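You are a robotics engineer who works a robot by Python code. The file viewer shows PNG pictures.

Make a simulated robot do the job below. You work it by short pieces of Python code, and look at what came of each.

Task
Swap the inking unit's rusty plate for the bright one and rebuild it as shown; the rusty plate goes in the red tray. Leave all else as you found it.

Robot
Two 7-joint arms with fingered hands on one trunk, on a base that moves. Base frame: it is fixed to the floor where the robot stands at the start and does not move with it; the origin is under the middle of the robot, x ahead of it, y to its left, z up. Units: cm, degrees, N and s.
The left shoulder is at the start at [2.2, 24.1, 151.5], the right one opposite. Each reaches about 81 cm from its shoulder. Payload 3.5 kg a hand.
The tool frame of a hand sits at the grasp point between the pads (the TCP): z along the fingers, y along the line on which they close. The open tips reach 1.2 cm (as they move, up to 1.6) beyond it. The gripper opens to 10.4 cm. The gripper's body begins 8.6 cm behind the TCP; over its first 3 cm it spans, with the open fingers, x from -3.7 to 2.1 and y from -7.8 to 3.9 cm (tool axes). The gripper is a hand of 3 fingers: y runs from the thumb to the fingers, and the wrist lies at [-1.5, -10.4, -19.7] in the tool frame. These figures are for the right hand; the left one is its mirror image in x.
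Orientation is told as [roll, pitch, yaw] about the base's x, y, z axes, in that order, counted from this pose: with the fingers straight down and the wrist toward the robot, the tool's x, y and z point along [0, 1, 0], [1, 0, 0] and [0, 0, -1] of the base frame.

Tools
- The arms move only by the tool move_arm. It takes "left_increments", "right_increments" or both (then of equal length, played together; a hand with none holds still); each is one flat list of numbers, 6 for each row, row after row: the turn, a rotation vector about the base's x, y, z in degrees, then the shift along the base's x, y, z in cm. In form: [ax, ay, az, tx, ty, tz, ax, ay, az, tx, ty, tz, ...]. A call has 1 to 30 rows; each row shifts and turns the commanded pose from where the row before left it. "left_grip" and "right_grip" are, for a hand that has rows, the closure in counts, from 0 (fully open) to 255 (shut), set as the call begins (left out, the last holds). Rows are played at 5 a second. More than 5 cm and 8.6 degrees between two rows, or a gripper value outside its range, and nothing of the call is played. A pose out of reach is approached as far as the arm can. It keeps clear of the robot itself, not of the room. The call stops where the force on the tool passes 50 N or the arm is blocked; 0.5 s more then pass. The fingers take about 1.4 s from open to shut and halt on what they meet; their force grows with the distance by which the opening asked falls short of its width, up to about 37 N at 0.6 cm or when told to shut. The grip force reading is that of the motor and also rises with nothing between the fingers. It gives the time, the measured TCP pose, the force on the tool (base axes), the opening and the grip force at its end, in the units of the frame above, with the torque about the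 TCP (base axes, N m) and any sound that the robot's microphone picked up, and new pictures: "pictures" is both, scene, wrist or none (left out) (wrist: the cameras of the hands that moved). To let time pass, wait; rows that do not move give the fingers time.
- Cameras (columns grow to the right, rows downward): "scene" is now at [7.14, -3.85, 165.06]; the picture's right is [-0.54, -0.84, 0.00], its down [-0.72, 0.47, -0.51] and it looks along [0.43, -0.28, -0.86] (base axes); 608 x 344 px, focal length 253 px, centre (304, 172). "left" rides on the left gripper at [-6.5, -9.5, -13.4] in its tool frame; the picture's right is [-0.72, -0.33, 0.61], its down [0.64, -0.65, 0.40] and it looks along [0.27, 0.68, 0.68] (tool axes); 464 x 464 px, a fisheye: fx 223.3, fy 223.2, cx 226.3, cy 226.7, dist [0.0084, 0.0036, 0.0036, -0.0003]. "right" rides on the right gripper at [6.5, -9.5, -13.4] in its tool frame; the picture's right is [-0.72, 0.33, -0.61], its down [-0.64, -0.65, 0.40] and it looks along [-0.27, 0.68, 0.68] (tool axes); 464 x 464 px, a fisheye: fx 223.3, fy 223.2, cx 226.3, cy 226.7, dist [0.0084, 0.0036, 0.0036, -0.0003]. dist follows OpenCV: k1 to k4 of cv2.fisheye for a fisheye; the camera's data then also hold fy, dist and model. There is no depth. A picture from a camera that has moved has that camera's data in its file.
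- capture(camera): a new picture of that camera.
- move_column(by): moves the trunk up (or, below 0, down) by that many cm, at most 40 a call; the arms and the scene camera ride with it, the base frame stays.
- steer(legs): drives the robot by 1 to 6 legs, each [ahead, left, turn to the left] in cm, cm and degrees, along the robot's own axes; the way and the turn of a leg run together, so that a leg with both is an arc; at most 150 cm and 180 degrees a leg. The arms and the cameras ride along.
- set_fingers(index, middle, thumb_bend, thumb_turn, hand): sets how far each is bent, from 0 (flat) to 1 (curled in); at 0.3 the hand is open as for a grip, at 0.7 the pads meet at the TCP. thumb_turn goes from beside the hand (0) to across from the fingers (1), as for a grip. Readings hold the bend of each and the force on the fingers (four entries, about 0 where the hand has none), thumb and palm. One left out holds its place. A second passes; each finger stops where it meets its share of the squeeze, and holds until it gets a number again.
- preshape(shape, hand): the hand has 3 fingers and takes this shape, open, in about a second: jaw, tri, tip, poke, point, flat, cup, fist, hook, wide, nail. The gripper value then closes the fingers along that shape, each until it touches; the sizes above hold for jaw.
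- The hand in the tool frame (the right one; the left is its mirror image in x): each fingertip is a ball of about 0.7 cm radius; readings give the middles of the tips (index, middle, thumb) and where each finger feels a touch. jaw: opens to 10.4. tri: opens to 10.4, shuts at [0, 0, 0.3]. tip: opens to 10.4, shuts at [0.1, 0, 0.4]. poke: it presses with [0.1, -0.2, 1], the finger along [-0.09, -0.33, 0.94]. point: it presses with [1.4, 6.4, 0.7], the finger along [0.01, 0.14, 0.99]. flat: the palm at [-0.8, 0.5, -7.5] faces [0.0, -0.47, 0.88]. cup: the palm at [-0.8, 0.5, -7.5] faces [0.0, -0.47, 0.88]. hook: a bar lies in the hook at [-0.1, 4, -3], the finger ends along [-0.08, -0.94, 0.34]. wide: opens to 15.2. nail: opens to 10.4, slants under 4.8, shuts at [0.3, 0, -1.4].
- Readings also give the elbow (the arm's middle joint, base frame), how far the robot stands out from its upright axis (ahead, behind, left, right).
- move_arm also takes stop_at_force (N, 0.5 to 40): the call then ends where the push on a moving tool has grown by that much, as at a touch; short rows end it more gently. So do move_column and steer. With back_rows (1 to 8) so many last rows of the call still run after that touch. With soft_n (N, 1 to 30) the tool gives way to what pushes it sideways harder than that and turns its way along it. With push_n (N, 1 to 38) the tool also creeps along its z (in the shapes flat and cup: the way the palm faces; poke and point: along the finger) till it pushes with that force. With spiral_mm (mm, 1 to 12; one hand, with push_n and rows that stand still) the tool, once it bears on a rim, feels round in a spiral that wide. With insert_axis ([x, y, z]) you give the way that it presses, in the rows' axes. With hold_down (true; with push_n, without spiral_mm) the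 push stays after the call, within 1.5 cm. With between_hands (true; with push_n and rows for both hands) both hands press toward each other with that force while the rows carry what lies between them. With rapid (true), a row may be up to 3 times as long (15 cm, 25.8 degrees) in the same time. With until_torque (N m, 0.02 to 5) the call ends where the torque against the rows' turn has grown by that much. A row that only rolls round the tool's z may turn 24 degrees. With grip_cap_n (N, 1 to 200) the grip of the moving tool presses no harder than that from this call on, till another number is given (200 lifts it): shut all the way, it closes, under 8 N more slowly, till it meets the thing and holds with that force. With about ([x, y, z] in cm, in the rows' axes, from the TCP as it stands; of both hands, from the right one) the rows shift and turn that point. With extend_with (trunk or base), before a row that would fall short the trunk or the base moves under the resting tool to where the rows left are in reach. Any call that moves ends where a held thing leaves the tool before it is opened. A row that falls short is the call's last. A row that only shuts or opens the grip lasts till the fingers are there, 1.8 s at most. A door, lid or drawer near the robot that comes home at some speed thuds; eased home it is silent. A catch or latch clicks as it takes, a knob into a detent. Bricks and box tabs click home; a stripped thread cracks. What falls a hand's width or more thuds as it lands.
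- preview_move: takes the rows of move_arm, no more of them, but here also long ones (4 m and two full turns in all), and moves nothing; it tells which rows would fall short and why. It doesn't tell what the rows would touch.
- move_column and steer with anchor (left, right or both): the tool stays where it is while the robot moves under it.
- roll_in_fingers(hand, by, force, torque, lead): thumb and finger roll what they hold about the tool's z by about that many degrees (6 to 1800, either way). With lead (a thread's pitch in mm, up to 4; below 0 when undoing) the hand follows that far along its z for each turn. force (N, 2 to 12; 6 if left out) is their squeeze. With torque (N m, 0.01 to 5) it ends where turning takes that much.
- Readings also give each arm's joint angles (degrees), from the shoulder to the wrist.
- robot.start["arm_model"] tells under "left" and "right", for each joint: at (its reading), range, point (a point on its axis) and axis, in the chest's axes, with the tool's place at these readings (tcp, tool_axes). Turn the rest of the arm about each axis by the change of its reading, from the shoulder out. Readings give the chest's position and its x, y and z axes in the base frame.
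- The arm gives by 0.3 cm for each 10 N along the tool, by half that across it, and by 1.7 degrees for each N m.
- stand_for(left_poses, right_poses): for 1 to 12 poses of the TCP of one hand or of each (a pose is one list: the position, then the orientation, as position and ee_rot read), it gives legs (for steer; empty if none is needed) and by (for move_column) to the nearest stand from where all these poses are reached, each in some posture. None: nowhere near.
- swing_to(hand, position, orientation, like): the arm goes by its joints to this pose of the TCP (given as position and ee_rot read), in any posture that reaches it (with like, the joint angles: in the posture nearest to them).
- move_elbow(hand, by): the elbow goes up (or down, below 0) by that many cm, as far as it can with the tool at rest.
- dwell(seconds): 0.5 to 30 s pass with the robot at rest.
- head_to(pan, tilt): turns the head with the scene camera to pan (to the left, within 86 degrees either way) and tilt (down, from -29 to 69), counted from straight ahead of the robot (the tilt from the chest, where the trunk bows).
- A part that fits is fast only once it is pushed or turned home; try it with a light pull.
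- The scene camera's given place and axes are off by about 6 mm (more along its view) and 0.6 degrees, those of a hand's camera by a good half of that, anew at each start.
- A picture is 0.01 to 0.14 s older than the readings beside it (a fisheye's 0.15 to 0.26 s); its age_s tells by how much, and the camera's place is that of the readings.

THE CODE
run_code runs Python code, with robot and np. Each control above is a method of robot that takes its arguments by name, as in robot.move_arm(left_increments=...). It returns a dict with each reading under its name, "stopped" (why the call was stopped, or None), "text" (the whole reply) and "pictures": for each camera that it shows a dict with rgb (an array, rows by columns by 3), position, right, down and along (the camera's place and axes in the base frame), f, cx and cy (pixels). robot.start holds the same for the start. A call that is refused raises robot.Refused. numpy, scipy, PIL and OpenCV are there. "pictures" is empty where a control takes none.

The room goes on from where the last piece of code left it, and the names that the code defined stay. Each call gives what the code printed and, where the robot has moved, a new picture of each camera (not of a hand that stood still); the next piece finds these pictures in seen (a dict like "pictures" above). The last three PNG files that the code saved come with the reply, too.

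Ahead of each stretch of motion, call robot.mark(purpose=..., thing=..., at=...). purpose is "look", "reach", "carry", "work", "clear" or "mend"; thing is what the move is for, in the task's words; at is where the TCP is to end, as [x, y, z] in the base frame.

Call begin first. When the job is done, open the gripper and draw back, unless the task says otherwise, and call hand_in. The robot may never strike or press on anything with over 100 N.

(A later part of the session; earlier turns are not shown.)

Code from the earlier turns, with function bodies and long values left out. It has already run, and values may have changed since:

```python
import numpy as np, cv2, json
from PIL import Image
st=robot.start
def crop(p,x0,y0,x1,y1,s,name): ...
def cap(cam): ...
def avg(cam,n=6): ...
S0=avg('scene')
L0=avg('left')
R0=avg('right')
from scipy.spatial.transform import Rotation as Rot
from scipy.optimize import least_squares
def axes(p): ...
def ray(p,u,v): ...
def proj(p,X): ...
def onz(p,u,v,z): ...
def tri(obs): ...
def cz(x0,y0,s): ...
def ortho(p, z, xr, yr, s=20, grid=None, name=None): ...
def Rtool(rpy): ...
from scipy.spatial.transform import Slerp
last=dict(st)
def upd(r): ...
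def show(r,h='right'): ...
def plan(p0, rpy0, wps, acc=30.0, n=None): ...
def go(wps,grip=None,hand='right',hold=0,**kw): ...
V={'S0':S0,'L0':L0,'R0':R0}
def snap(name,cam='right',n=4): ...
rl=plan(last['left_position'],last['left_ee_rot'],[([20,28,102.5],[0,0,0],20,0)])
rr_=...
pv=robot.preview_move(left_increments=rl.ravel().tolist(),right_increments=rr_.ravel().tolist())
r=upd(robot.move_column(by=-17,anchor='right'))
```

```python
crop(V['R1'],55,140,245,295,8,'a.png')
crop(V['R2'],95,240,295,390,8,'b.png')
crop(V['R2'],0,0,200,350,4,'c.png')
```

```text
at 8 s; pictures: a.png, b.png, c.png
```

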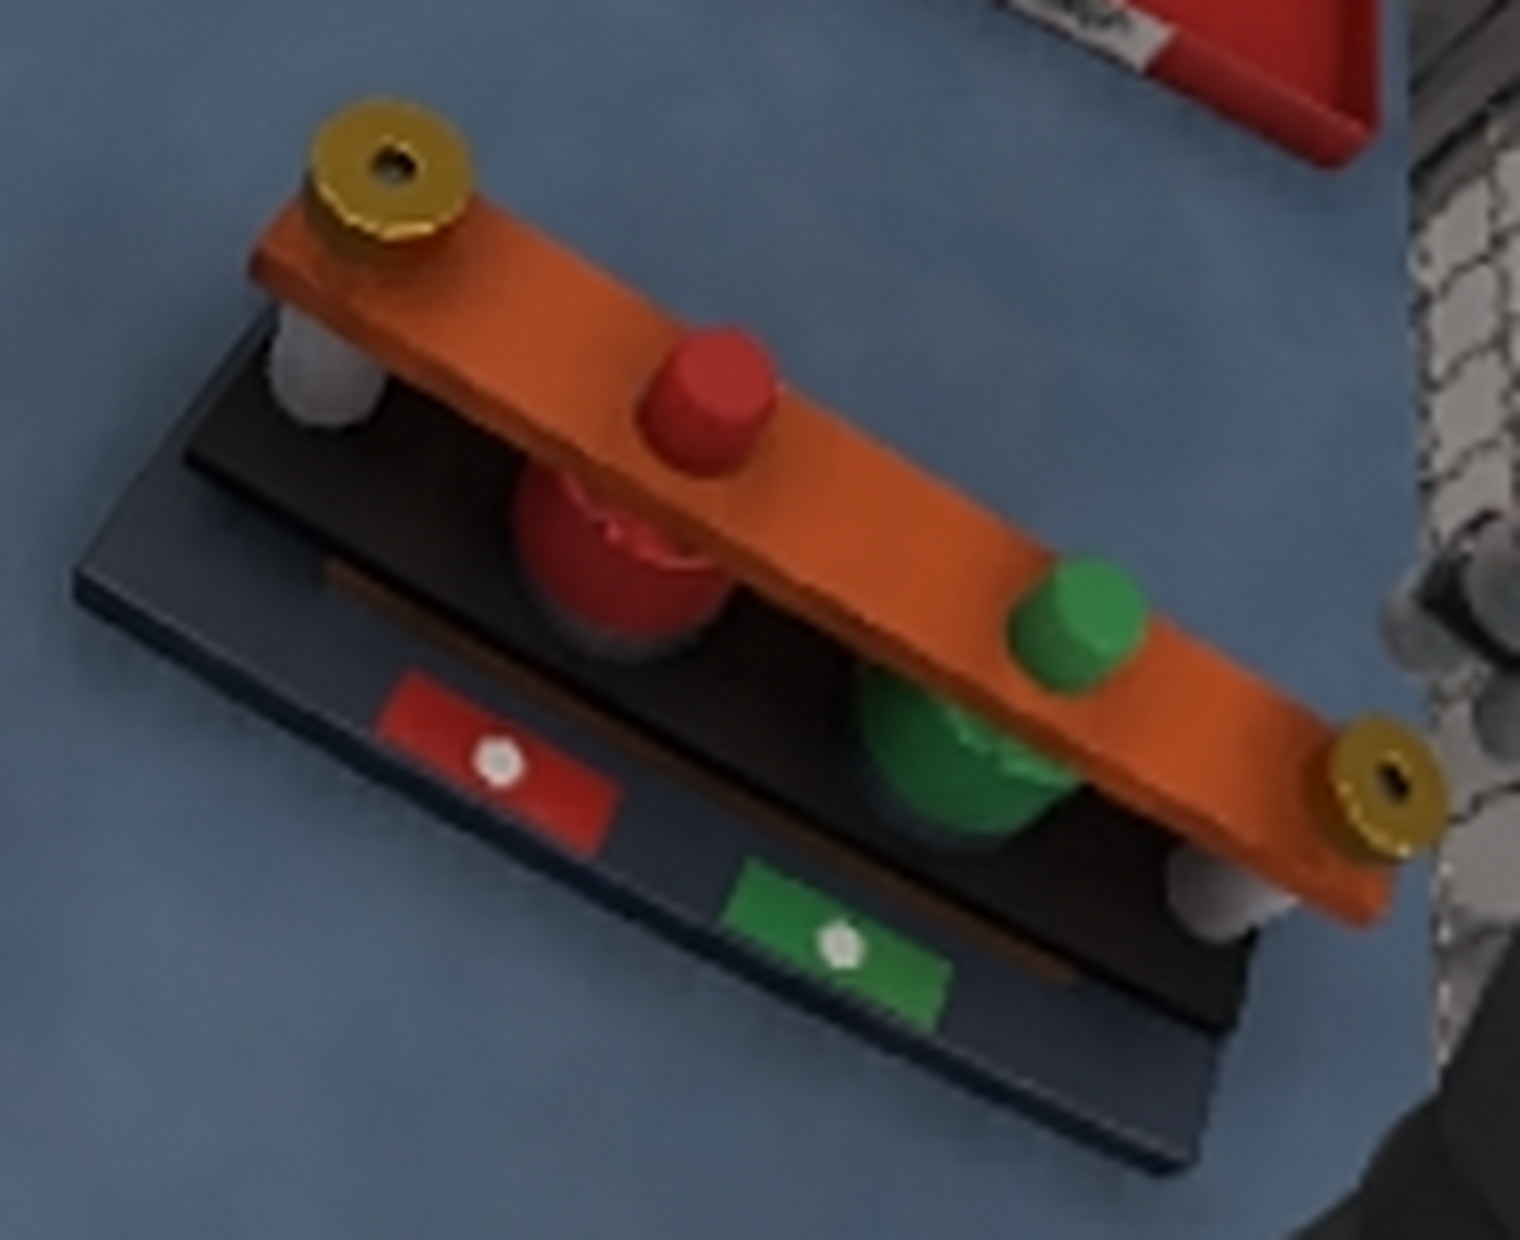

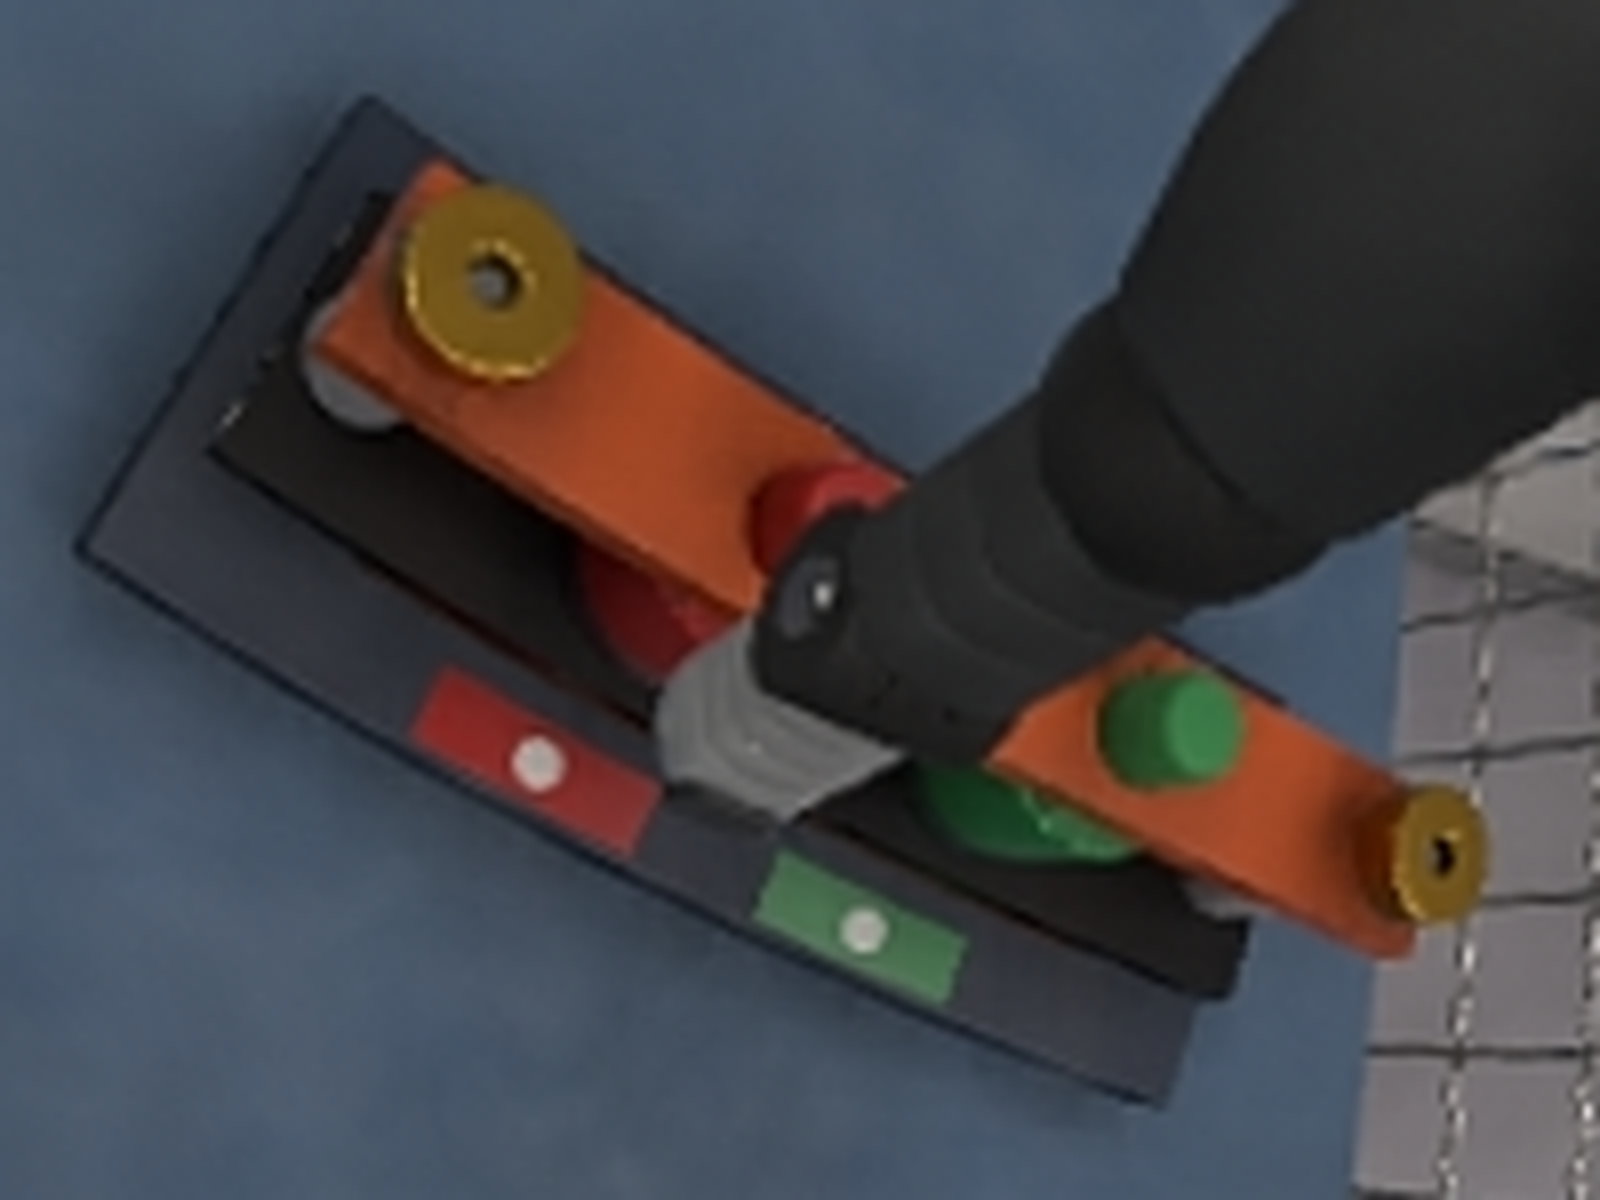

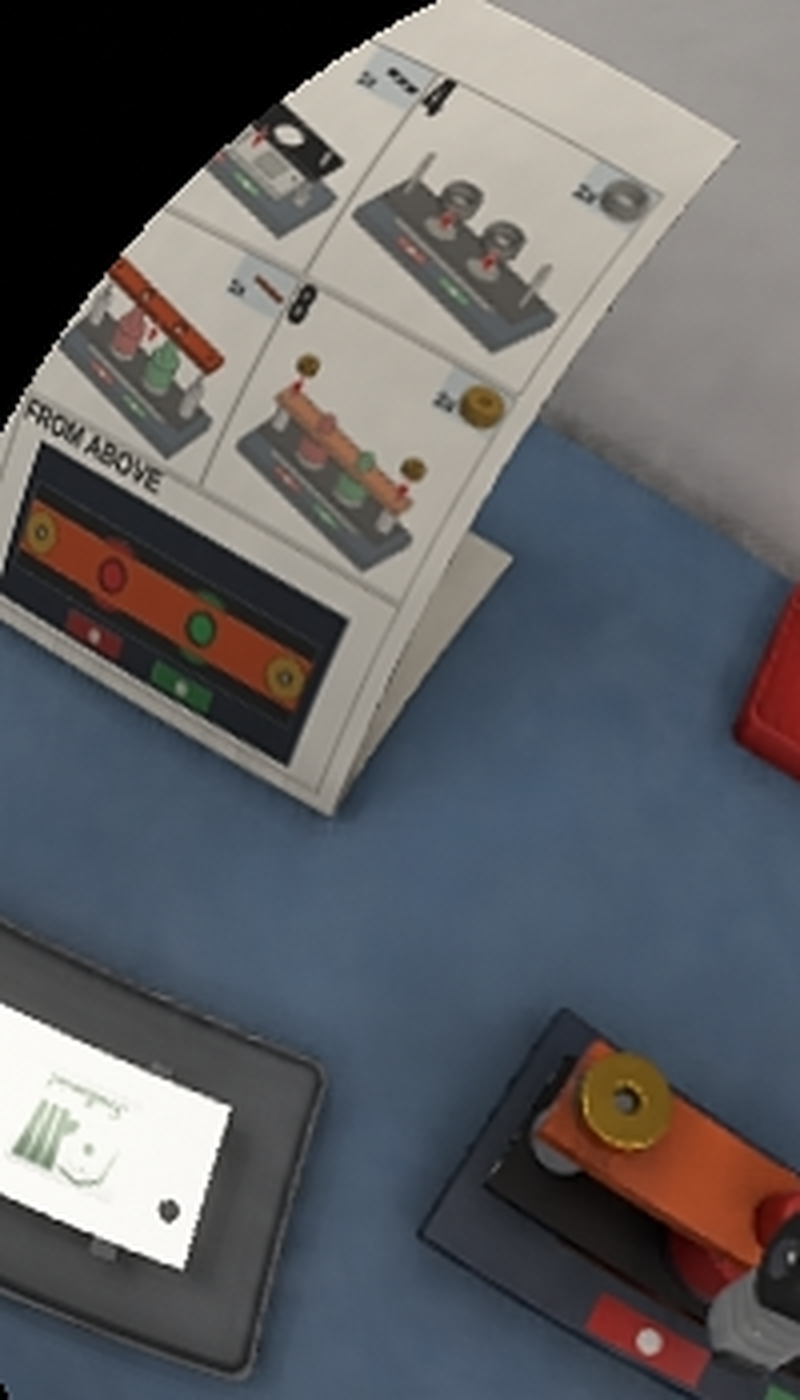

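```python
OBS={}
def add(view,f,**pts):
    for k,xy in pts.items(): OBS.setdefault(k,{})[view]=f(*xy)
add('L0',cz(210,30,7),nutL=(280,546),nutR=(968,147),redtop=(505,410),grntop=(757,260),reddot=(695,709),grndot=(939,573),baseFLb=(442,930),baseFRb=(1243,487),baseFLt=(425,905),baseFRt=(1235,452),rBL=(606,738),rBR=(768,652),rFR=(786,682),rFL=(626,770),gBL=(851,597),gBR=(1006,517),gFR=(1030,545),gFL=(873,630))
add('L0',cz(50,70,6),ph=(1132,737),sheetBR=(1006,546),sheetTR=(542,72),stand=(920,385))
add('R0',cz(90,40,7),nutL=(420,156),nutR=(923,761),redtop=(553,315),grntop=(737,530),reddot=(279,577),grndot=(436,802),baseFLb=(84,402),baseFRb=(603,1153),baseFLt=(103,366),baseFRt=(622,1135),rBL=(258,508),rBR=(347,638),rFR=(302,645),rFL=(212,514),gBL=(410,719),gBR=(518,871),gFR=(470,888),gFL=(362,733),stand=(537,139),sheetBR=(228,166))
add('R0',cz(20,0,5),ph=(251,349))
add('S0',cz(150,65,6),nutL=(607,516),nutR=(987,427),redtop=(732,487),grntop=(870,452),reddot=(762,628),grndot=(891,597),baseFLb=(613,692),baseFRb=(1043,583),ph=(484,780),sheetBR=(369,586),sheetTR=(115,90))
add('R1',cz(55,140,8),nutL=(394,163),nutR=(1394,782),redtop=(727,377),grntop=(1101,602),reddot=(499,762),grndot=(841,944),baseFLb=(73,598),baseFRb=(1170,1178),baseFLt=(77,568),baseFRt=(1194,1160),rBL=(410,671),rBR=(623,792),rFR=(596,857),rFL=(373,733),gBL=(750,856),gBR=(953,963),gFR=(934,1031),gFL=(720,918))
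add('R2',cz(95,240,8),nutL=(495,281),nutR=(1441,854),grntop=(1204,725),reddot=(539,764),grndot=(863,930),baseFLt=(78,545),baseFRt=(1165,1104),rBL=(449,663),rFR=(635,852),rFL=(409,735),gBL=(781,850),gBR=(968,936),gFR=(948,1004),gFL=(753,915))
add('R2',cz(0,0,4),ph=(169,1210),sheetBR=(333,817),sheetTR=(739,143),stand=(513,558))
CAL={'R':np.zeros(6),'L':np.zeros(6),'S':np.zeros(6)}
def corr(p,c,e=None):
    q=dict(p);A=axes(p)
    if e is not None: c=c+e
    q['position']=np.array(p['position'])+A.T@c[3:]
    A2=(A.T@Rot.from_rotvec(np.radians(c[:3])).as_matrix()).T
    q['right'],q['down'],q['along']=A2
    return q
def C(name): return corr(V[name],CAL[name[0]])
PT={}
def bundle(extra=None,verbose=True):
    names=[k for k in OBS if len(OBS[k])>=2]; views=sorted({v for k in names for v in OBS[k]})
    X0=[tri([(C(v),uv) for v,uv in OBS[k].items()])[0] for k in names]
    x0=np.r_[CAL['R'],CAL['L'],CAL['S'],np.zeros(6*len(views)),np.ravel(X0)]
    def f(x):
        cal={'R':x[:6],'L':x[6:12],'S':x[12:18]};E=x[18:18+6*len(views)].reshape(-1,6);X=x[18+6*len(views):].reshape(-1,3)
        res=[x[:12]/0.3,x[12:18]/0.55,(E/np.array([.04,.04,.04,.03,.03,.03])).ravel()]
        for j,v in enumerate(views):
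            q=corr(V[v],cal[v[0]],E[j]);idx=[i for i,k in enumerate(names) if v in OBS[k]]
            res.append(((proj(q,X[idx])-np.array([OBS[names[i]][v] for i in idx]))/0.35).ravel())
        if extra: res.append(extra(cal,dict(zip(names,X))))
        return np.concatenate(res)
    s=least_squares(f,x0,loss='soft_l1',f_scale=2)
    x=s.x;CAL['R'],CAL['L'],CAL['S']=x[:6],x[6:12],x[12:18]
    cov=np.linalg.inv(s.jac.T@s.jac);sd=np.sqrt(np.diag(cov))
    X=x[18+6*len(views):].reshape(-1,3);SD=sd[18+6*len(views):].reshape(-1,3)
    print('cost',s.cost,'n',len(s.fun));print(CAL,'sdR',sd[:6])
    for k,p,d in zip(names,X,SD):
        PT[k]=p
        if verbose: print(k,p,d,{v:round(float(np.linalg.norm(proj(C(v),p)-uv)),1) for v,uv in OBS[k].items()})
bundle()
def overlay(p,box,s,name,curves=(),dots=(),gain=1.0):
    x0,y0,x1,y1=box
    im=np.array(Image.fromarray(p['rgb']).crop(box).resize((int((x1-x0)*s),int((y1-y0)*s)),Image.LANCZOS))
    if gain!=1: im=(255*(im/255.)**(1/gain)).astype(np.uint8)
    T=lambda X:((proj(p,X)+0.5-np.array([x0,y0]))*s)
    for c in curves: cv2.polylines(im,[np.round(T(c)*16).astype(np.int32)],False,(0,255,255),1,cv2.LINE_AA,4)
    for d in dots: cv2.circle(im,tuple(np.round(T(d)).astype(int).tolist()),3,(255,0,255),-1)
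    if name: Image.fromarray(im).save(name)
    return im
def ball(p,c,r):
    d=c-p['position'];d/=np.linalg.norm(d);a=np.cross(d,[0,0,1.]);a/=np.linalg.norm(a);b=np.cross(d,a);t=np.linspace(0,2*np.pi,40)[:,None]
    return c+r*(np.cos(t)*a+np.sin(t)*b)
def tipsW(p): return p['tcp']+p['tips']@Rtool(p['rpy']).T
p=C('R2');overlay(p,(160,180,300,360),7,'a.png',[ball(p,t,0.7) for t in tipsW(p)],gain=1.4);
```

```text
cost 42.22442369805036 n 228
{'R': array([ 0.12, -0.09, -0.26,  0.18,  0.27, -0.51]), 'L': array([-0.39,  0.01, -0.28, -0.15, -0.04,  0.63]), 'S': array([-0.2 ,  0.51, -0.24,  0.05, -0.11,  0.42])} sdR [0.14 0.2  0.11 0.2  0.17 0.23]
nutL [ 57.48 -16.48  96.58] [0.15 0.15 0.29] {'L0': 0.1, 'R0': 0.3, 'S0': 0.5, 'R1': 0.4, 'R2': 0.4}
nutR [ 51.39 -37.54  96.45] [0.13 0.14 0.29] {'L0': 0.0, 'R0': 0.3, 'S0': 0.3, 'R1': 0.2, 'R2': 0.4}
redtop [ 55.52 -23.21  96.43] [0.15 0.15 0.29] {'L0': 0.3, 'R0': 0.1, 'S0': 0.2, 'R1': 0.4}
grntop [ 53.32 -30.82  96.51] [0.13 0.14 0.29] {'L0': 0.5, 'R0': 0.3, 'S0': 0.3, 'R1': 0.4, 'R2': 0.1}
reddot [ 51.38 -21.94  87.96] [0.14 0.15 0.29] {'L0': 0.2, 'R0': 0.2, 'S0': 0.1, 'R1': 0.1, 'R2': 0.2}
grndot [ 49.17 -29.57  87.91] [0.13 0.15 0.29] {'L0': 0.2, 'R0': 0.2, 'S0': 0.1, 'R1': 0.2, 'R2': 0.3}
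baseFLb [ 53.02 -12.67  86.61] [0.16 0.16 0.3 ] {'L0': 0.1, 'R0': 0.2, 'S0': 0.2, 'R1': 0.2}
baseFRb [ 45.57 -38.36  86.53] [0.14 0.15 0.3 ] {'L0': 0.3, 'R0': 0.1, 'S0': 0.4, 'R1': 0.3}
baseFLt [ 53.07 -12.66  87.78] [0.15 0.16 0.29] {'L0': 0.6, 'R0': 1.0, 'R1': 0.1, 'R2': 0.8}
baseFRt [ 45.62 -38.4   87.55] [0.14 0.15 0.3 ] {'L0': 0.3, 'R0': 0.6, 'R1': 1.0, 'R2': 0.3}
rBL [ 52.82 -19.76  88.03] [0.14 0.16 0.29] {'L0': 0.3, 'R0': 0.1, 'R1': 0.4, 'R2': 0.2}
rBR [ 51.33 -24.57  87.97] [0.15 0.15 0.3 ] {'L0': 0.5, 'R0': 0.1, 'R1': 0.3}
rFR [ 49.96 -24.15  87.95] [0.14 0.15 0.29] {'L0': 0.4, 'R0': 0.5, 'R1': 0.5, 'R2': 0.4}
rFL [ 51.32 -19.28  88.03] [0.14 0.16 0.29] {'L0': 0.1, 'R0': 0.4, 'R1': 0.4, 'R2': 0.2}
gBL [ 50.61 -27.4   88.01] [0.13 0.15 0.29] {'L0': 0.3, 'R0': 0.2, 'R1': 0.2, 'R2': 0.5}
gBR [ 49.27 -32.25  87.88] [0.13 0.15 0.29] {'L0': 0.9, 'R0': 0.1, 'R1': 0.3, 'R2': 0.3}
gFR [ 47.71 -31.79  87.94] [0.13 0.15 0.29] {'L0': 0.1, 'R0': 0.1, 'R1': 0.1, 'R2': 0.0}
gFL [ 49.2  -26.94  87.9 ] [0.13 0.15 0.29] {'L0': 0.3, 'R0': 0.4, 'R1': 0.1, 'R2': 0.3}
ph [50.6  -4.03 88.81] [0.16 0.17 0.29] {'L0': 0.3, 'R0': 0.2, 'S0': 0.3, 'R2': 0.2}
sheetBR [67.56 -3.67 86.77] [0.19 0.18 0.33] {'L0': 0.3, 'R0': 0.2, 'S0': 0.3, 'R2': 0.2}
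sheetTR [ 82.65  -4.57 112.65] [0.4  0.16 0.31] {'L0': 0.1, 'S0': 0.0, 'R2': 0.1}
stand [86.69 -4.73 86.56] [0.3  0.19 0.38] {'L0': 0.1, 'R0': 0.2, 'R2': 0.3}
at 8 s; pictures: a.png
```

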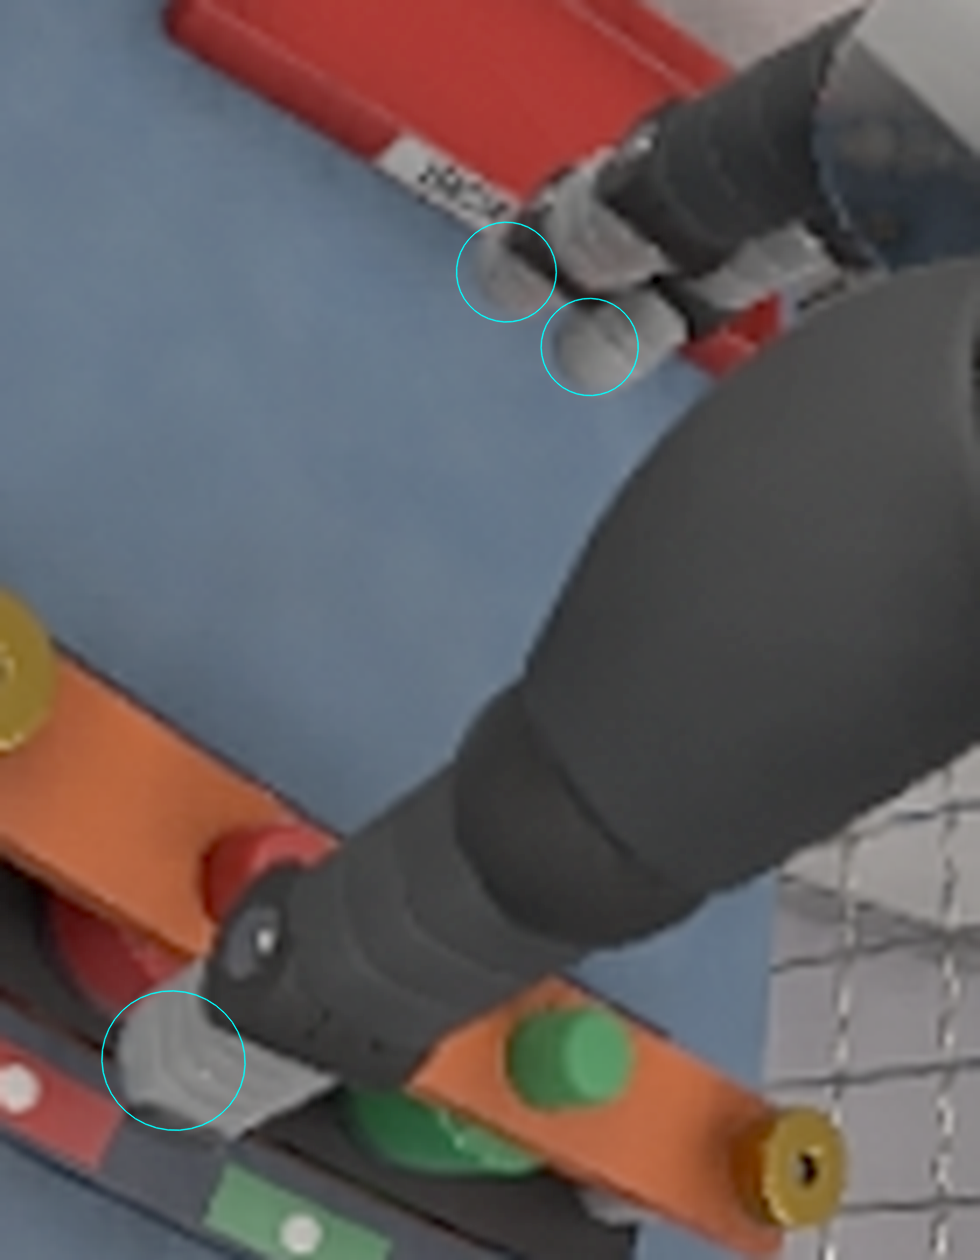

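```python
def setunit():
    global UC,UY,eu,ev
    UC=(PT['nutL']+PT['nutR'])[:2]/2; d=PT['nutL']-PT['nutR']; UY=-np.degrees(np.arctan2(d[0],d[1]))
    eu=np.array([np.cos(np.radians(UY)),np.sin(np.radians(UY))]);ev=np.array([-eu[1],eu[0]])
setunit();print(UC,UY)
def W(u,v,z): return np.r_[UC+u*eu+v*ev,z]
def U(X): X=np.asarray(X);return np.array([(X[:2]-UC)@eu,(X[:2]-UC)@ev,X[2]])
def circ(c,r,n=48):
    t=np.linspace(0,2*np.pi,n);return np.array(c)+r*np.stack([np.cos(t),np.sin(t),0*t],1)
def rect(u0,u1,v0,v1,z):
    cs=[W(u0,v0,z),W(u1,v0,z),W(u1,v1,z),W(u0,v1,z),W(u0,v0,z)]
    return np.vstack([np.linspace(cs[i],cs[i+1],30) for i in range(4)])
l=cz(210,30,7); r0=cz(90,40,7); r1=cz(55,140,8); r2=cz(95,240,8)
for k,o in {'barFLtop':[('L0',l(275,622)),('R0',r0(322,168)),('R1',r1(256,246)),('R2',r2(318,345))],
 'barFLbot':[('L0',l(295,664)),('R0',r0(301,200)),('R1',r1(248,274))],
 'barFRbot':[('L0',l(1078,225)),('R0',r0(845,897)),('R1',r1(1370,930)),('R2',r2(1395,965))],
 'maskFLtop':[('L0',l(385,780)),('R0',r0(212,320)),('R1',r1(188,447)),('R2',r2(210,445))],
 'maskFLbot':[('L0',l(398,803)),('R0',r0(200,340)),('R1',r1(183,464))],
 'maskFRbot':[('L0',l(1146,385)),('R0',r0(703,1025)),('R1',r1(1222,1037)),('R2',r2(1222,1001))],
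 'plateFLbot':[('L0',l(519,767)),('R0',r0(245,440)),('R1',r1(322,582))],
 'plateFRbot':[('L0',l(1058,467)),('R0',r0(606,938)),('R1',r1(1068,986))]}.items():
    X,e=tri([(C(v),uv) for v,uv in o]);print(k,U(X),e)
ZT=86.55
cur=[rect(-5.3,5.3,-13.4,13.4,ZT+1.3),rect(-1.6,1.6,-12.2,12.2,95.0),rect(-2.9,2.9,-12.2,12.2,90.3)]
for v in (11,-11): cur+=[circ(W(0,v,96.5),1.25),circ(W(0,v,95.4),1.25),circ(W(0,v,90.3),1.1)]
for v in (4,-4): cur+=[circ(W(0,v,96.5),0.9),circ(W(0,v,95.0),1.0),circ(W(0,v,91),2.2)]
overlay(C('R1'),(55,140,245,295),8,'a.png',cur,gain=1.5)
overlay(C('R0'),(90,40,240,220),7,'b.png',cur,gain=1.5)
overlay(C('L0'),(230,35,400,175),8,'c.png',cur,gain=1.5);
```

```text
[ 54.43 -27.01] -16.14485599286731
barFLtop [-1.89 12.29 95.4 ] [array([0.5, 1.8]), array([-0.5, -1. ]), array([ 0.4, -0.9]), array([2.8, 0.2])]
barFLbot [-1.69 12.44 94.13] [array([0.6, 0.3]), array([ 0.2, -0.4]), array([ 0. , -0.3])]
barFRbot [ -1.92 -12.47  94.14] [array([ 0.3, -1. ]), array([ 0.8, -0.2]), array([-0.7,  0.6]), array([-1.2, -0.2])]
maskFLtop [-2.88 12.44 90.05] [array([0.4, 0.9]), array([-0.3, -0.4]), array([ 0. , -0.8]), array([1.3, 0.2])]
maskFLbot [-2.89 12.47 89.29] [array([0.4, 0.2]), array([-0. , -0.2]), array([ 0.1, -0.3])]
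maskFRbot [ -2.93 -12.43  89.3 ] [array([-0. , -0.6]), array([0.3, 0.1]), array([0. , 0.3]), array([-0.9, -0. ])]
plateFLbot [-2.91  9.   88.27] [array([ 0.4, -0.3]), array([-0.6,  0.2]), array([-0. , -0.8])]
plateFRbot [-2.74 -9.04 88.04] [array([-0. , -0.4]), array([-0.6,  0.4]), array([-0. , -0.3])]
at 8 s; pictures: a.png, b.png, c.png
```

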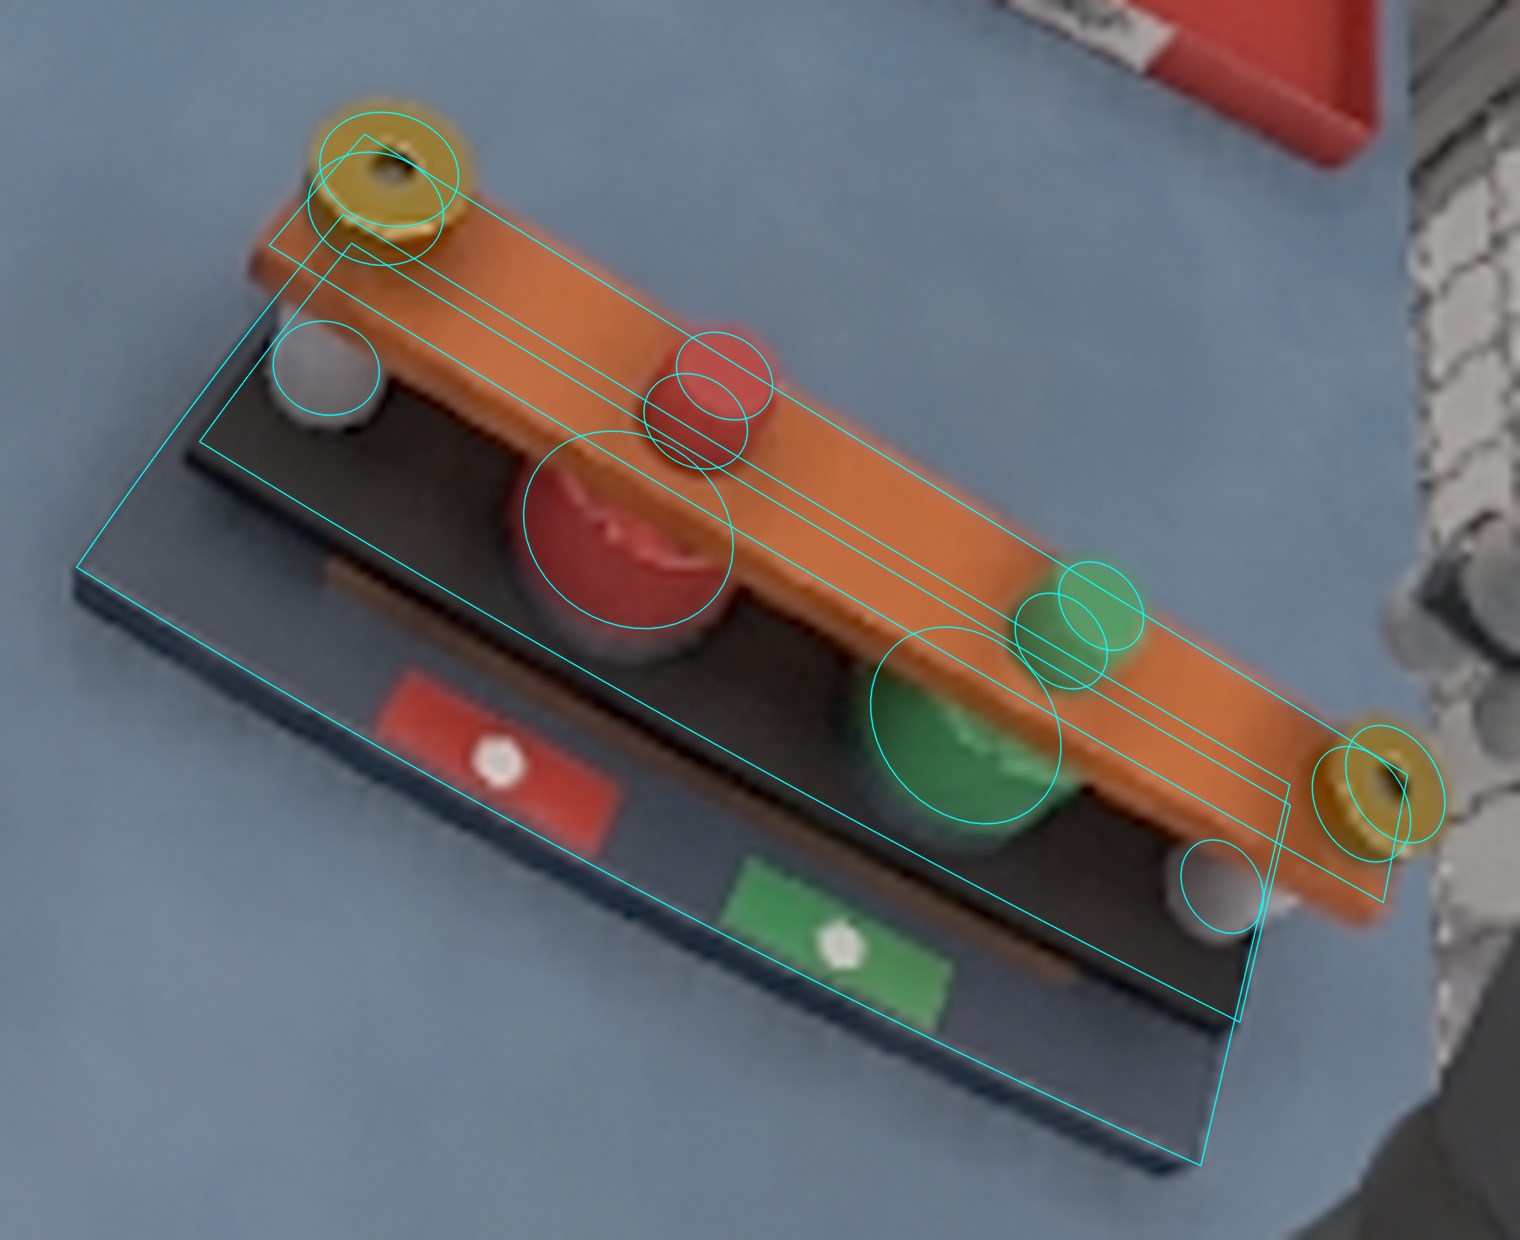

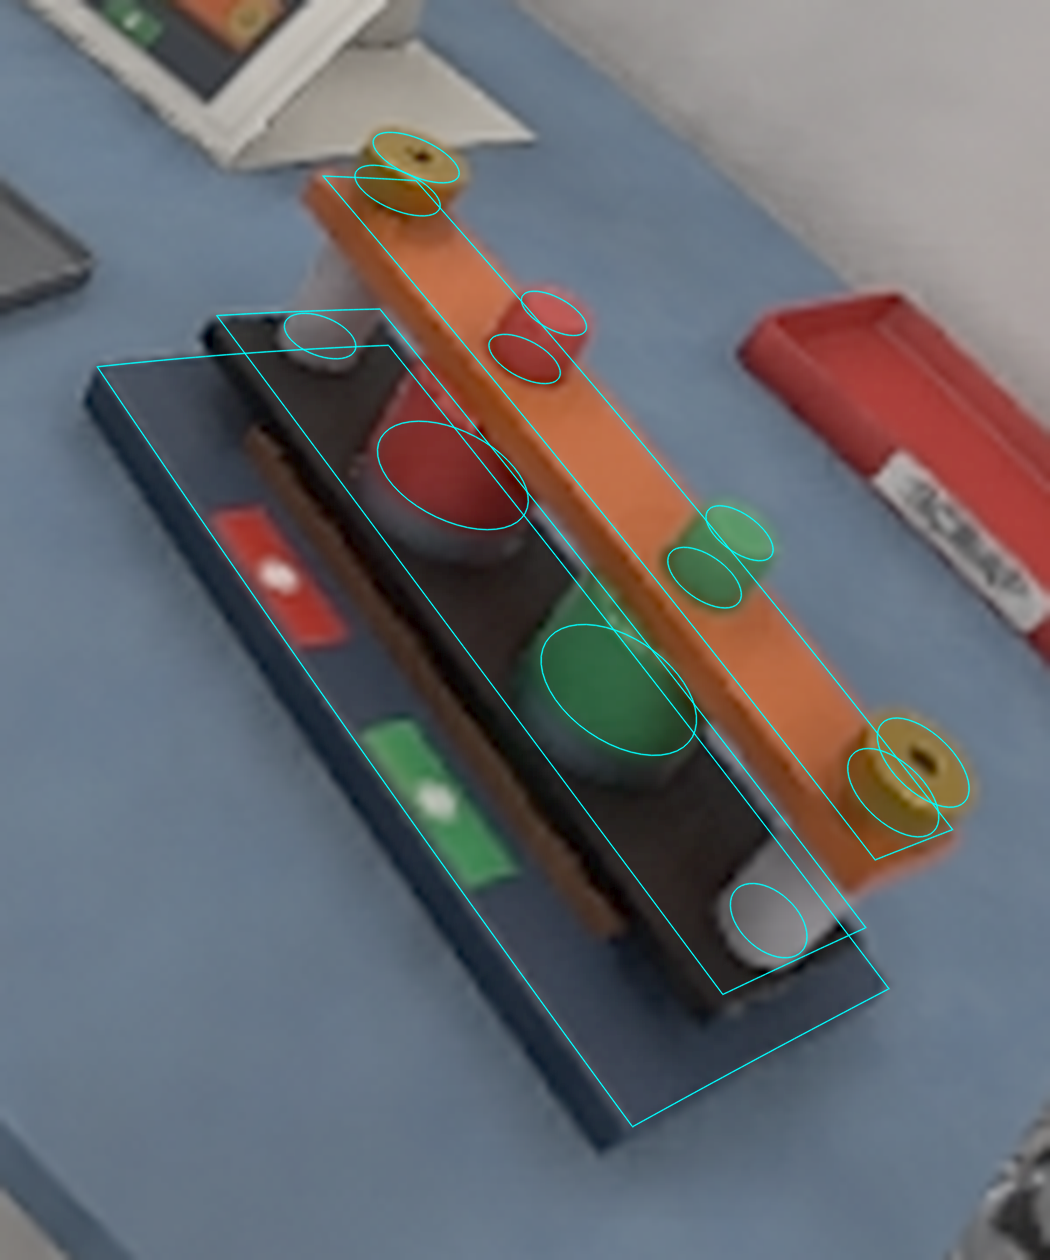

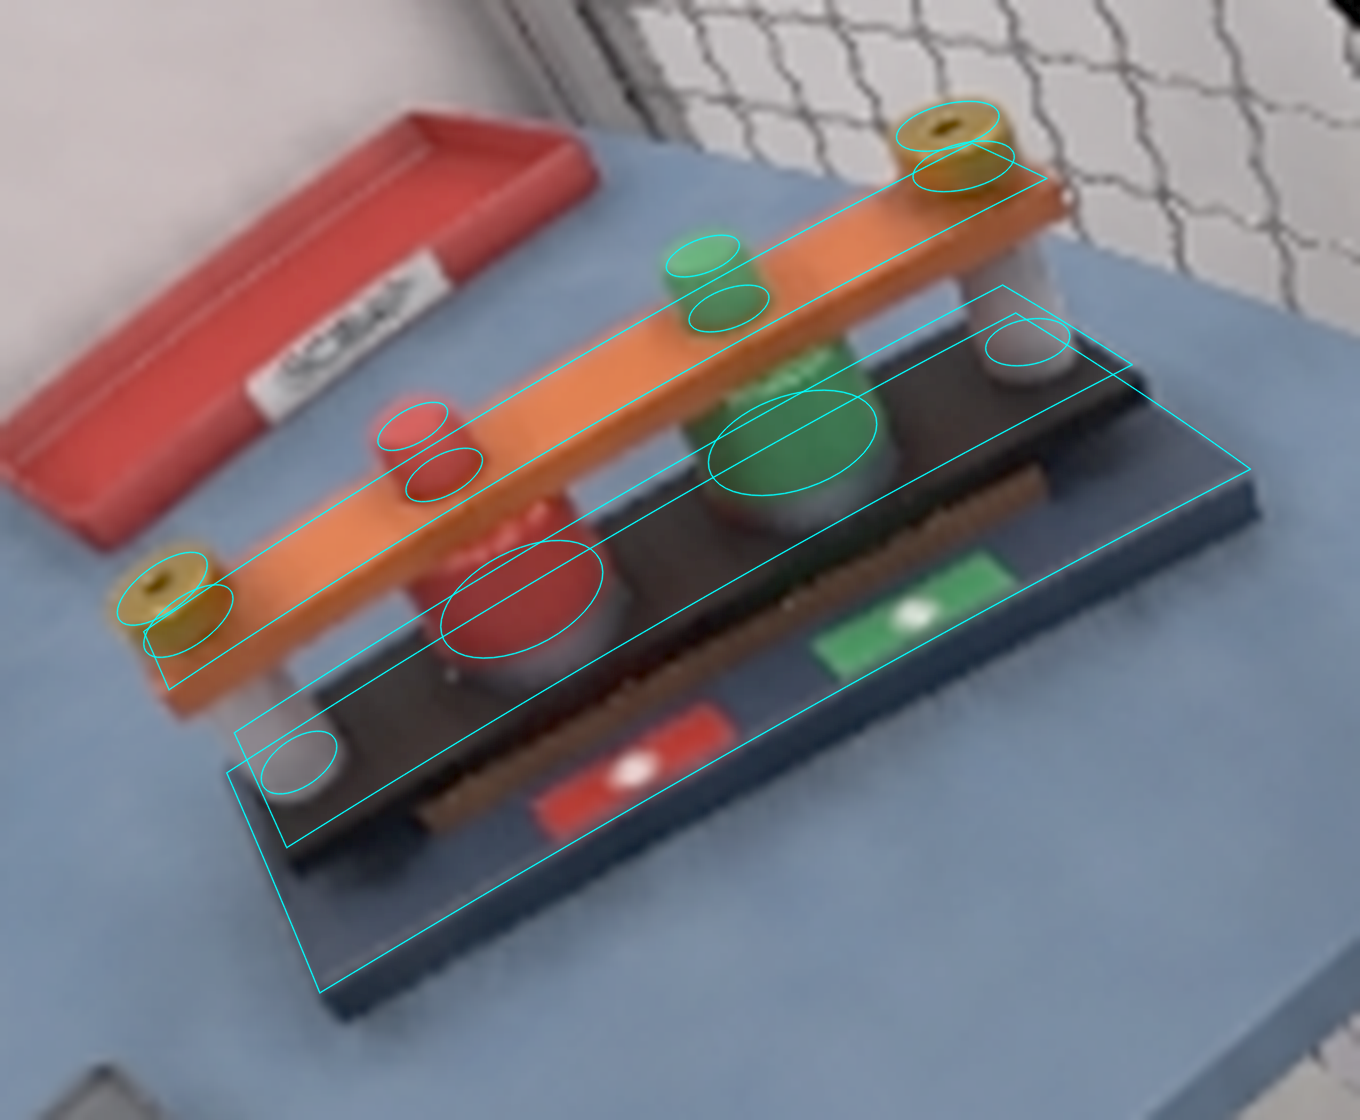

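```python
robot.mark(purpose='reach',thing='left nut',at=W(0,11,96.4).tolist())
r=upd(robot.preshape(shape='tip',hand='right'));show(r)
YAW=[0,0,UY]
r=go([(W(0,10.9,99.3),YAW,10,0)],grip=135)
print(r['right_joint angles'])
p=snap('R3');p=C('R3')
cur=[circ(W(0,11,96.5),1.5),circ(W(0,11,96.5),0.35)]+[ball(p,t,0.7) for t in tipsW(p)]
overlay(p,(130,200,330,380),7,'a.png',cur,gain=1.3);
```

```text
t 8.5 stopped: None | position=[55.96, -17.93, 107.11] ee_rot=[0.2, 0.1, -19.0] contact_force=[0.3, -0.7, -0.1] moment=[0.02, 0.01, -0.02] opening=10.3 grip_force=0.1 finger forces=[0.0, 0.0, 0.1, 0.0, 0.0, 0.0] fingertips=[[0.14, 5.76, 0.35], [-0.99, -0.4, -4.59], [0.02, -5.93, 0.19]] elbow=[28.85, -25.14, 106.36]
t 10.0 stopped: None | position=[57.49, -16.53, 98.95] ee_rot=[-0.3, 0.3, -16.0] contact_force=[-0.9, -0.4, -0.4] moment=[-0.01, -0.01, -0.01] opening=5.05 grip_force=0.0 finger forces=[0.0, 0.0, 0.0, 0.0, 0.0, 0.0] fingertips=[[-0.01, 3.2, 0.39], [-0.87, -0.36, -4.87], [-0.07, -3.28, 0.23]] elbow=[25.46, -26.87, 105.67]
    right joints allow a turn about the tool's z of : [60.0, -240.0]
[10.2, 13.6, -11.8, 120.3, -8.1, -96.2, 37.1]
at 10 s; pictures: scene, right, a.png
```

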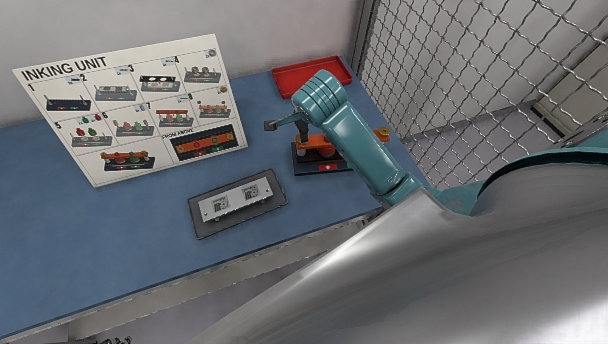

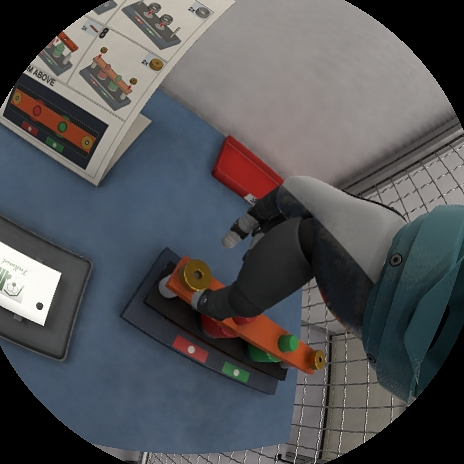

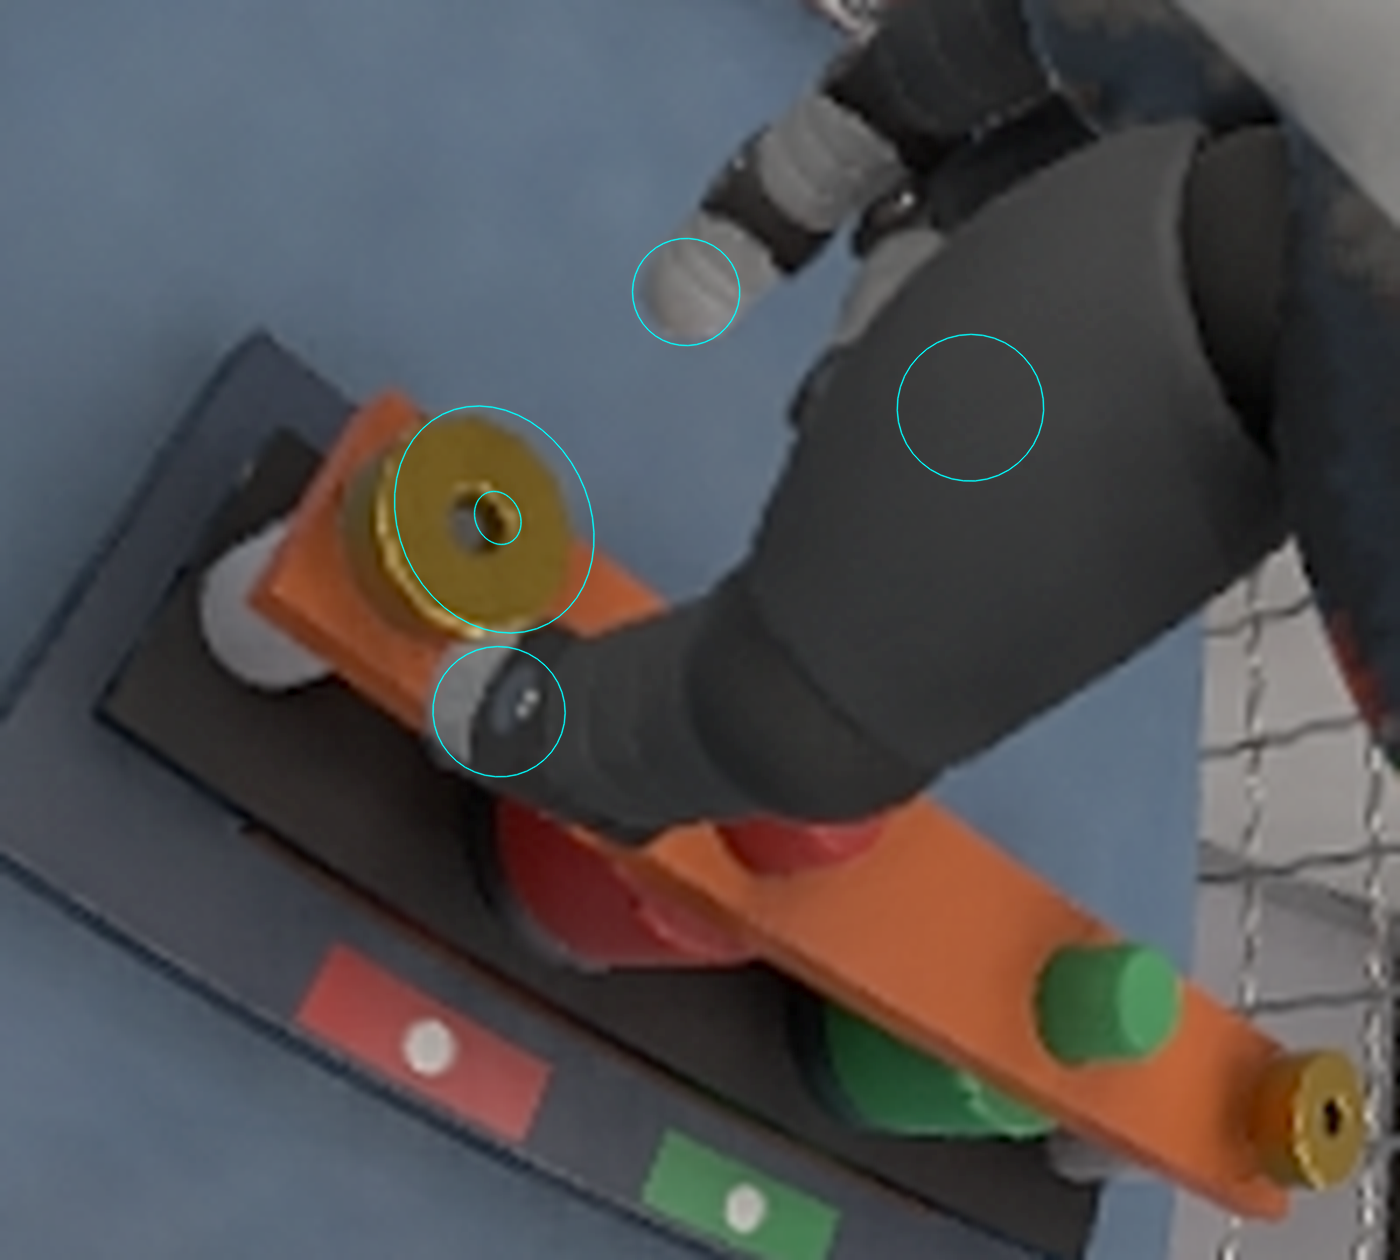

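```python
r=robot.capture(camera='right');print(r['text']);print([k for k in r])
def mount(p):
    Rt=Rtool(p['rpy']);return Rt.T@(p['position']-p['tcp']),(axes(p)@Rt)
for k in ('R0','R1','R2','R3'):
    m=mount(V[k]);print(k,m[0],m[1].round(3).ravel().tolist())
add('R3',cz(130,200,7),nutL=(478,520),nutR=(1333,1117),grntop=(1146,1000),reddot=(429,1047),grndot=(745,1208),rBL=(338,943),rBR=(552,1070),rFR=(526,1143),rFL=(296,1018),gBL=(668,1128),gBR=(839,1214),gFL=(642,1198))
bundle()
```

```text
taken
['stopped', 'text', 'taken', 'pictures']
R0 [  6.28  -9.45 -13.42] [-0.72, 0.324, -0.614, -0.639, -0.654, 0.405, -0.27, 0.684, 0.678]
R1 [  6.49  -9.4  -13.57] [-0.718, 0.326, -0.615, -0.642, -0.652, 0.405, -0.269, 0.685, 0.677]
R2 [  6.41  -9.46 -13.53] [-0.719, 0.327, -0.614, -0.642, -0.652, 0.404, -0.268, 0.684, 0.678]
R3 [  6.49  -9.47 -13.54] [-0.72, 0.326, -0.613, -0.641, -0.652, 0.405, -0.268, 0.684, 0.678]
cost 58.421867310034344 n 258
{'R': array([-0.  , -0.26, -0.44,  0.16,  0.3 , -0.55]), 'L': array([-0.66,  0.07, -0.31, -0.11,  0.06,  0.53]), 'S': array([-0.3 ,  0.49, -0.38,  0.11, -0.05,  0.24])} sdR [0.13 0.2  0.11 0.19 0.16 0.22]
nutL [ 57.38 -16.37  96.36] [0.14 0.14 0.28] {'L0': 0.2, 'R0': 0.3, 'S0': 0.4, 'R1': 0.8, 'R2': 0.7, 'R3': 1.9}
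nutR [ 51.34 -37.52  96.24] [0.13 0.14 0.29] {'L0': 0.0, 'R0': 0.4, 'S0': 0.3, 'R1': 0.3, 'R2': 0.6, 'R3': 1.3}
redtop [ 55.44 -23.13  96.22] [0.15 0.14 0.29] {'L0': 0.3, 'R0': 0.2, 'S0': 0.2, 'R1': 0.6}
grntop [ 53.25 -30.77  96.28] [0.13 0.14 0.28] {'L0': 0.5, 'R0': 0.4, 'S0': 0.3, 'R1': 0.6, 'R2': 0.8, 'R3': 1.6}
reddot [ 51.23 -21.86  87.76] [0.13 0.15 0.28] {'L0': 0.2, 'R0': 0.3, 'S0': 0.1, 'R1': 0.1, 'R2': 0.6, 'R3': 1.2}
grndot [ 49.04 -29.52  87.72] [0.13 0.15 0.28] {'L0': 0.2, 'R0': 0.1, 'S0': 0.1, 'R1': 0.3, 'R2': 0.5, 'R3': 1.0}
baseFLb [ 52.88 -12.56  86.37] [0.16 0.16 0.3 ] {'L0': 0.2, 'R0': 0.2, 'S0': 0.2, 'R1': 0.3}
baseFRb [ 45.44 -38.33  86.35] [0.14 0.15 0.3 ] {'L0': 0.3, 'R0': 0.2, 'S0': 0.4, 'R1': 0.3}
baseFLt [ 52.92 -12.55  87.57] [0.15 0.15 0.29] {'L0': 0.7, 'R0': 1.1, 'R1': 0.2, 'R2': 0.5}
baseFRt [ 45.49 -38.37  87.39] [0.14 0.15 0.29] {'L0': 0.3, 'R0': 0.6, 'R1': 1.0, 'R2': 0.7}
rBL [ 52.67 -19.68  87.83] [0.14 0.15 0.28] {'L0': 0.4, 'R0': 0.1, 'R1': 0.2, 'R2': 0.6, 'R3': 1.0}
rBR [ 51.25 -24.5   87.71] [0.13 0.15 0.29] {'L0': 0.6, 'R0': 0.2, 'R1': 0.3, 'R3': 1.1}
rFR [ 49.8  -24.09  87.8 ] [0.13 0.15 0.28] {'L0': 0.5, 'R0': 0.4, 'R1': 0.3, 'R2': 0.6, 'R3': 0.9}
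rFL [ 51.18 -19.2   87.81] [0.14 0.15 0.28] {'L0': 0.1, 'R0': 0.4, 'R1': 0.2, 'R2': 0.4, 'R3': 1.1}
gBL [ 50.5  -27.34  87.78] [0.13 0.15 0.28] {'L0': 0.4, 'R0': 0.2, 'R1': 0.3, 'R2': 0.6, 'R3': 1.3}
gBR [ 49.12 -32.19  87.69] [0.13 0.15 0.29] {'L0': 0.9, 'R0': 0.3, 'R1': 0.5, 'R2': 0.3, 'R3': 1.2}
gFR [ 47.57 -31.75  87.76] [0.13 0.15 0.29] {'L0': 0.1, 'R0': 0.2, 'R1': 0.1, 'R2': 0.6}
gFL [ 49.05 -26.89  87.74] [0.13 0.15 0.28] {'L0': 0.4, 'R0': 0.4, 'R1': 0.3, 'R2': 0.6, 'R3': 0.8}
ph [50.42 -3.89 88.6 ] [0.16 0.16 0.28] {'L0': 0.3, 'R0': 0.3, 'S0': 0.3, 'R2': 0.6}
sheetBR [67.47 -3.48 86.46] [0.19 0.17 0.33] {'L0': 0.3, 'R0': 0.3, 'S0': 0.3, 'R2': 0.6}
sheetTR [ 82.73  -4.38 112.42] [0.41 0.16 0.31] {'L0': 0.2, 'S0': 0.1, 'R2': 0.5}
stand [86.72 -4.5  86.14] [0.3  0.19 0.38] {'L0': 0.2, 'R0': 0.2, 'R2': 0.2}
at 10 s; pictures: none, as the robot has not moved
```

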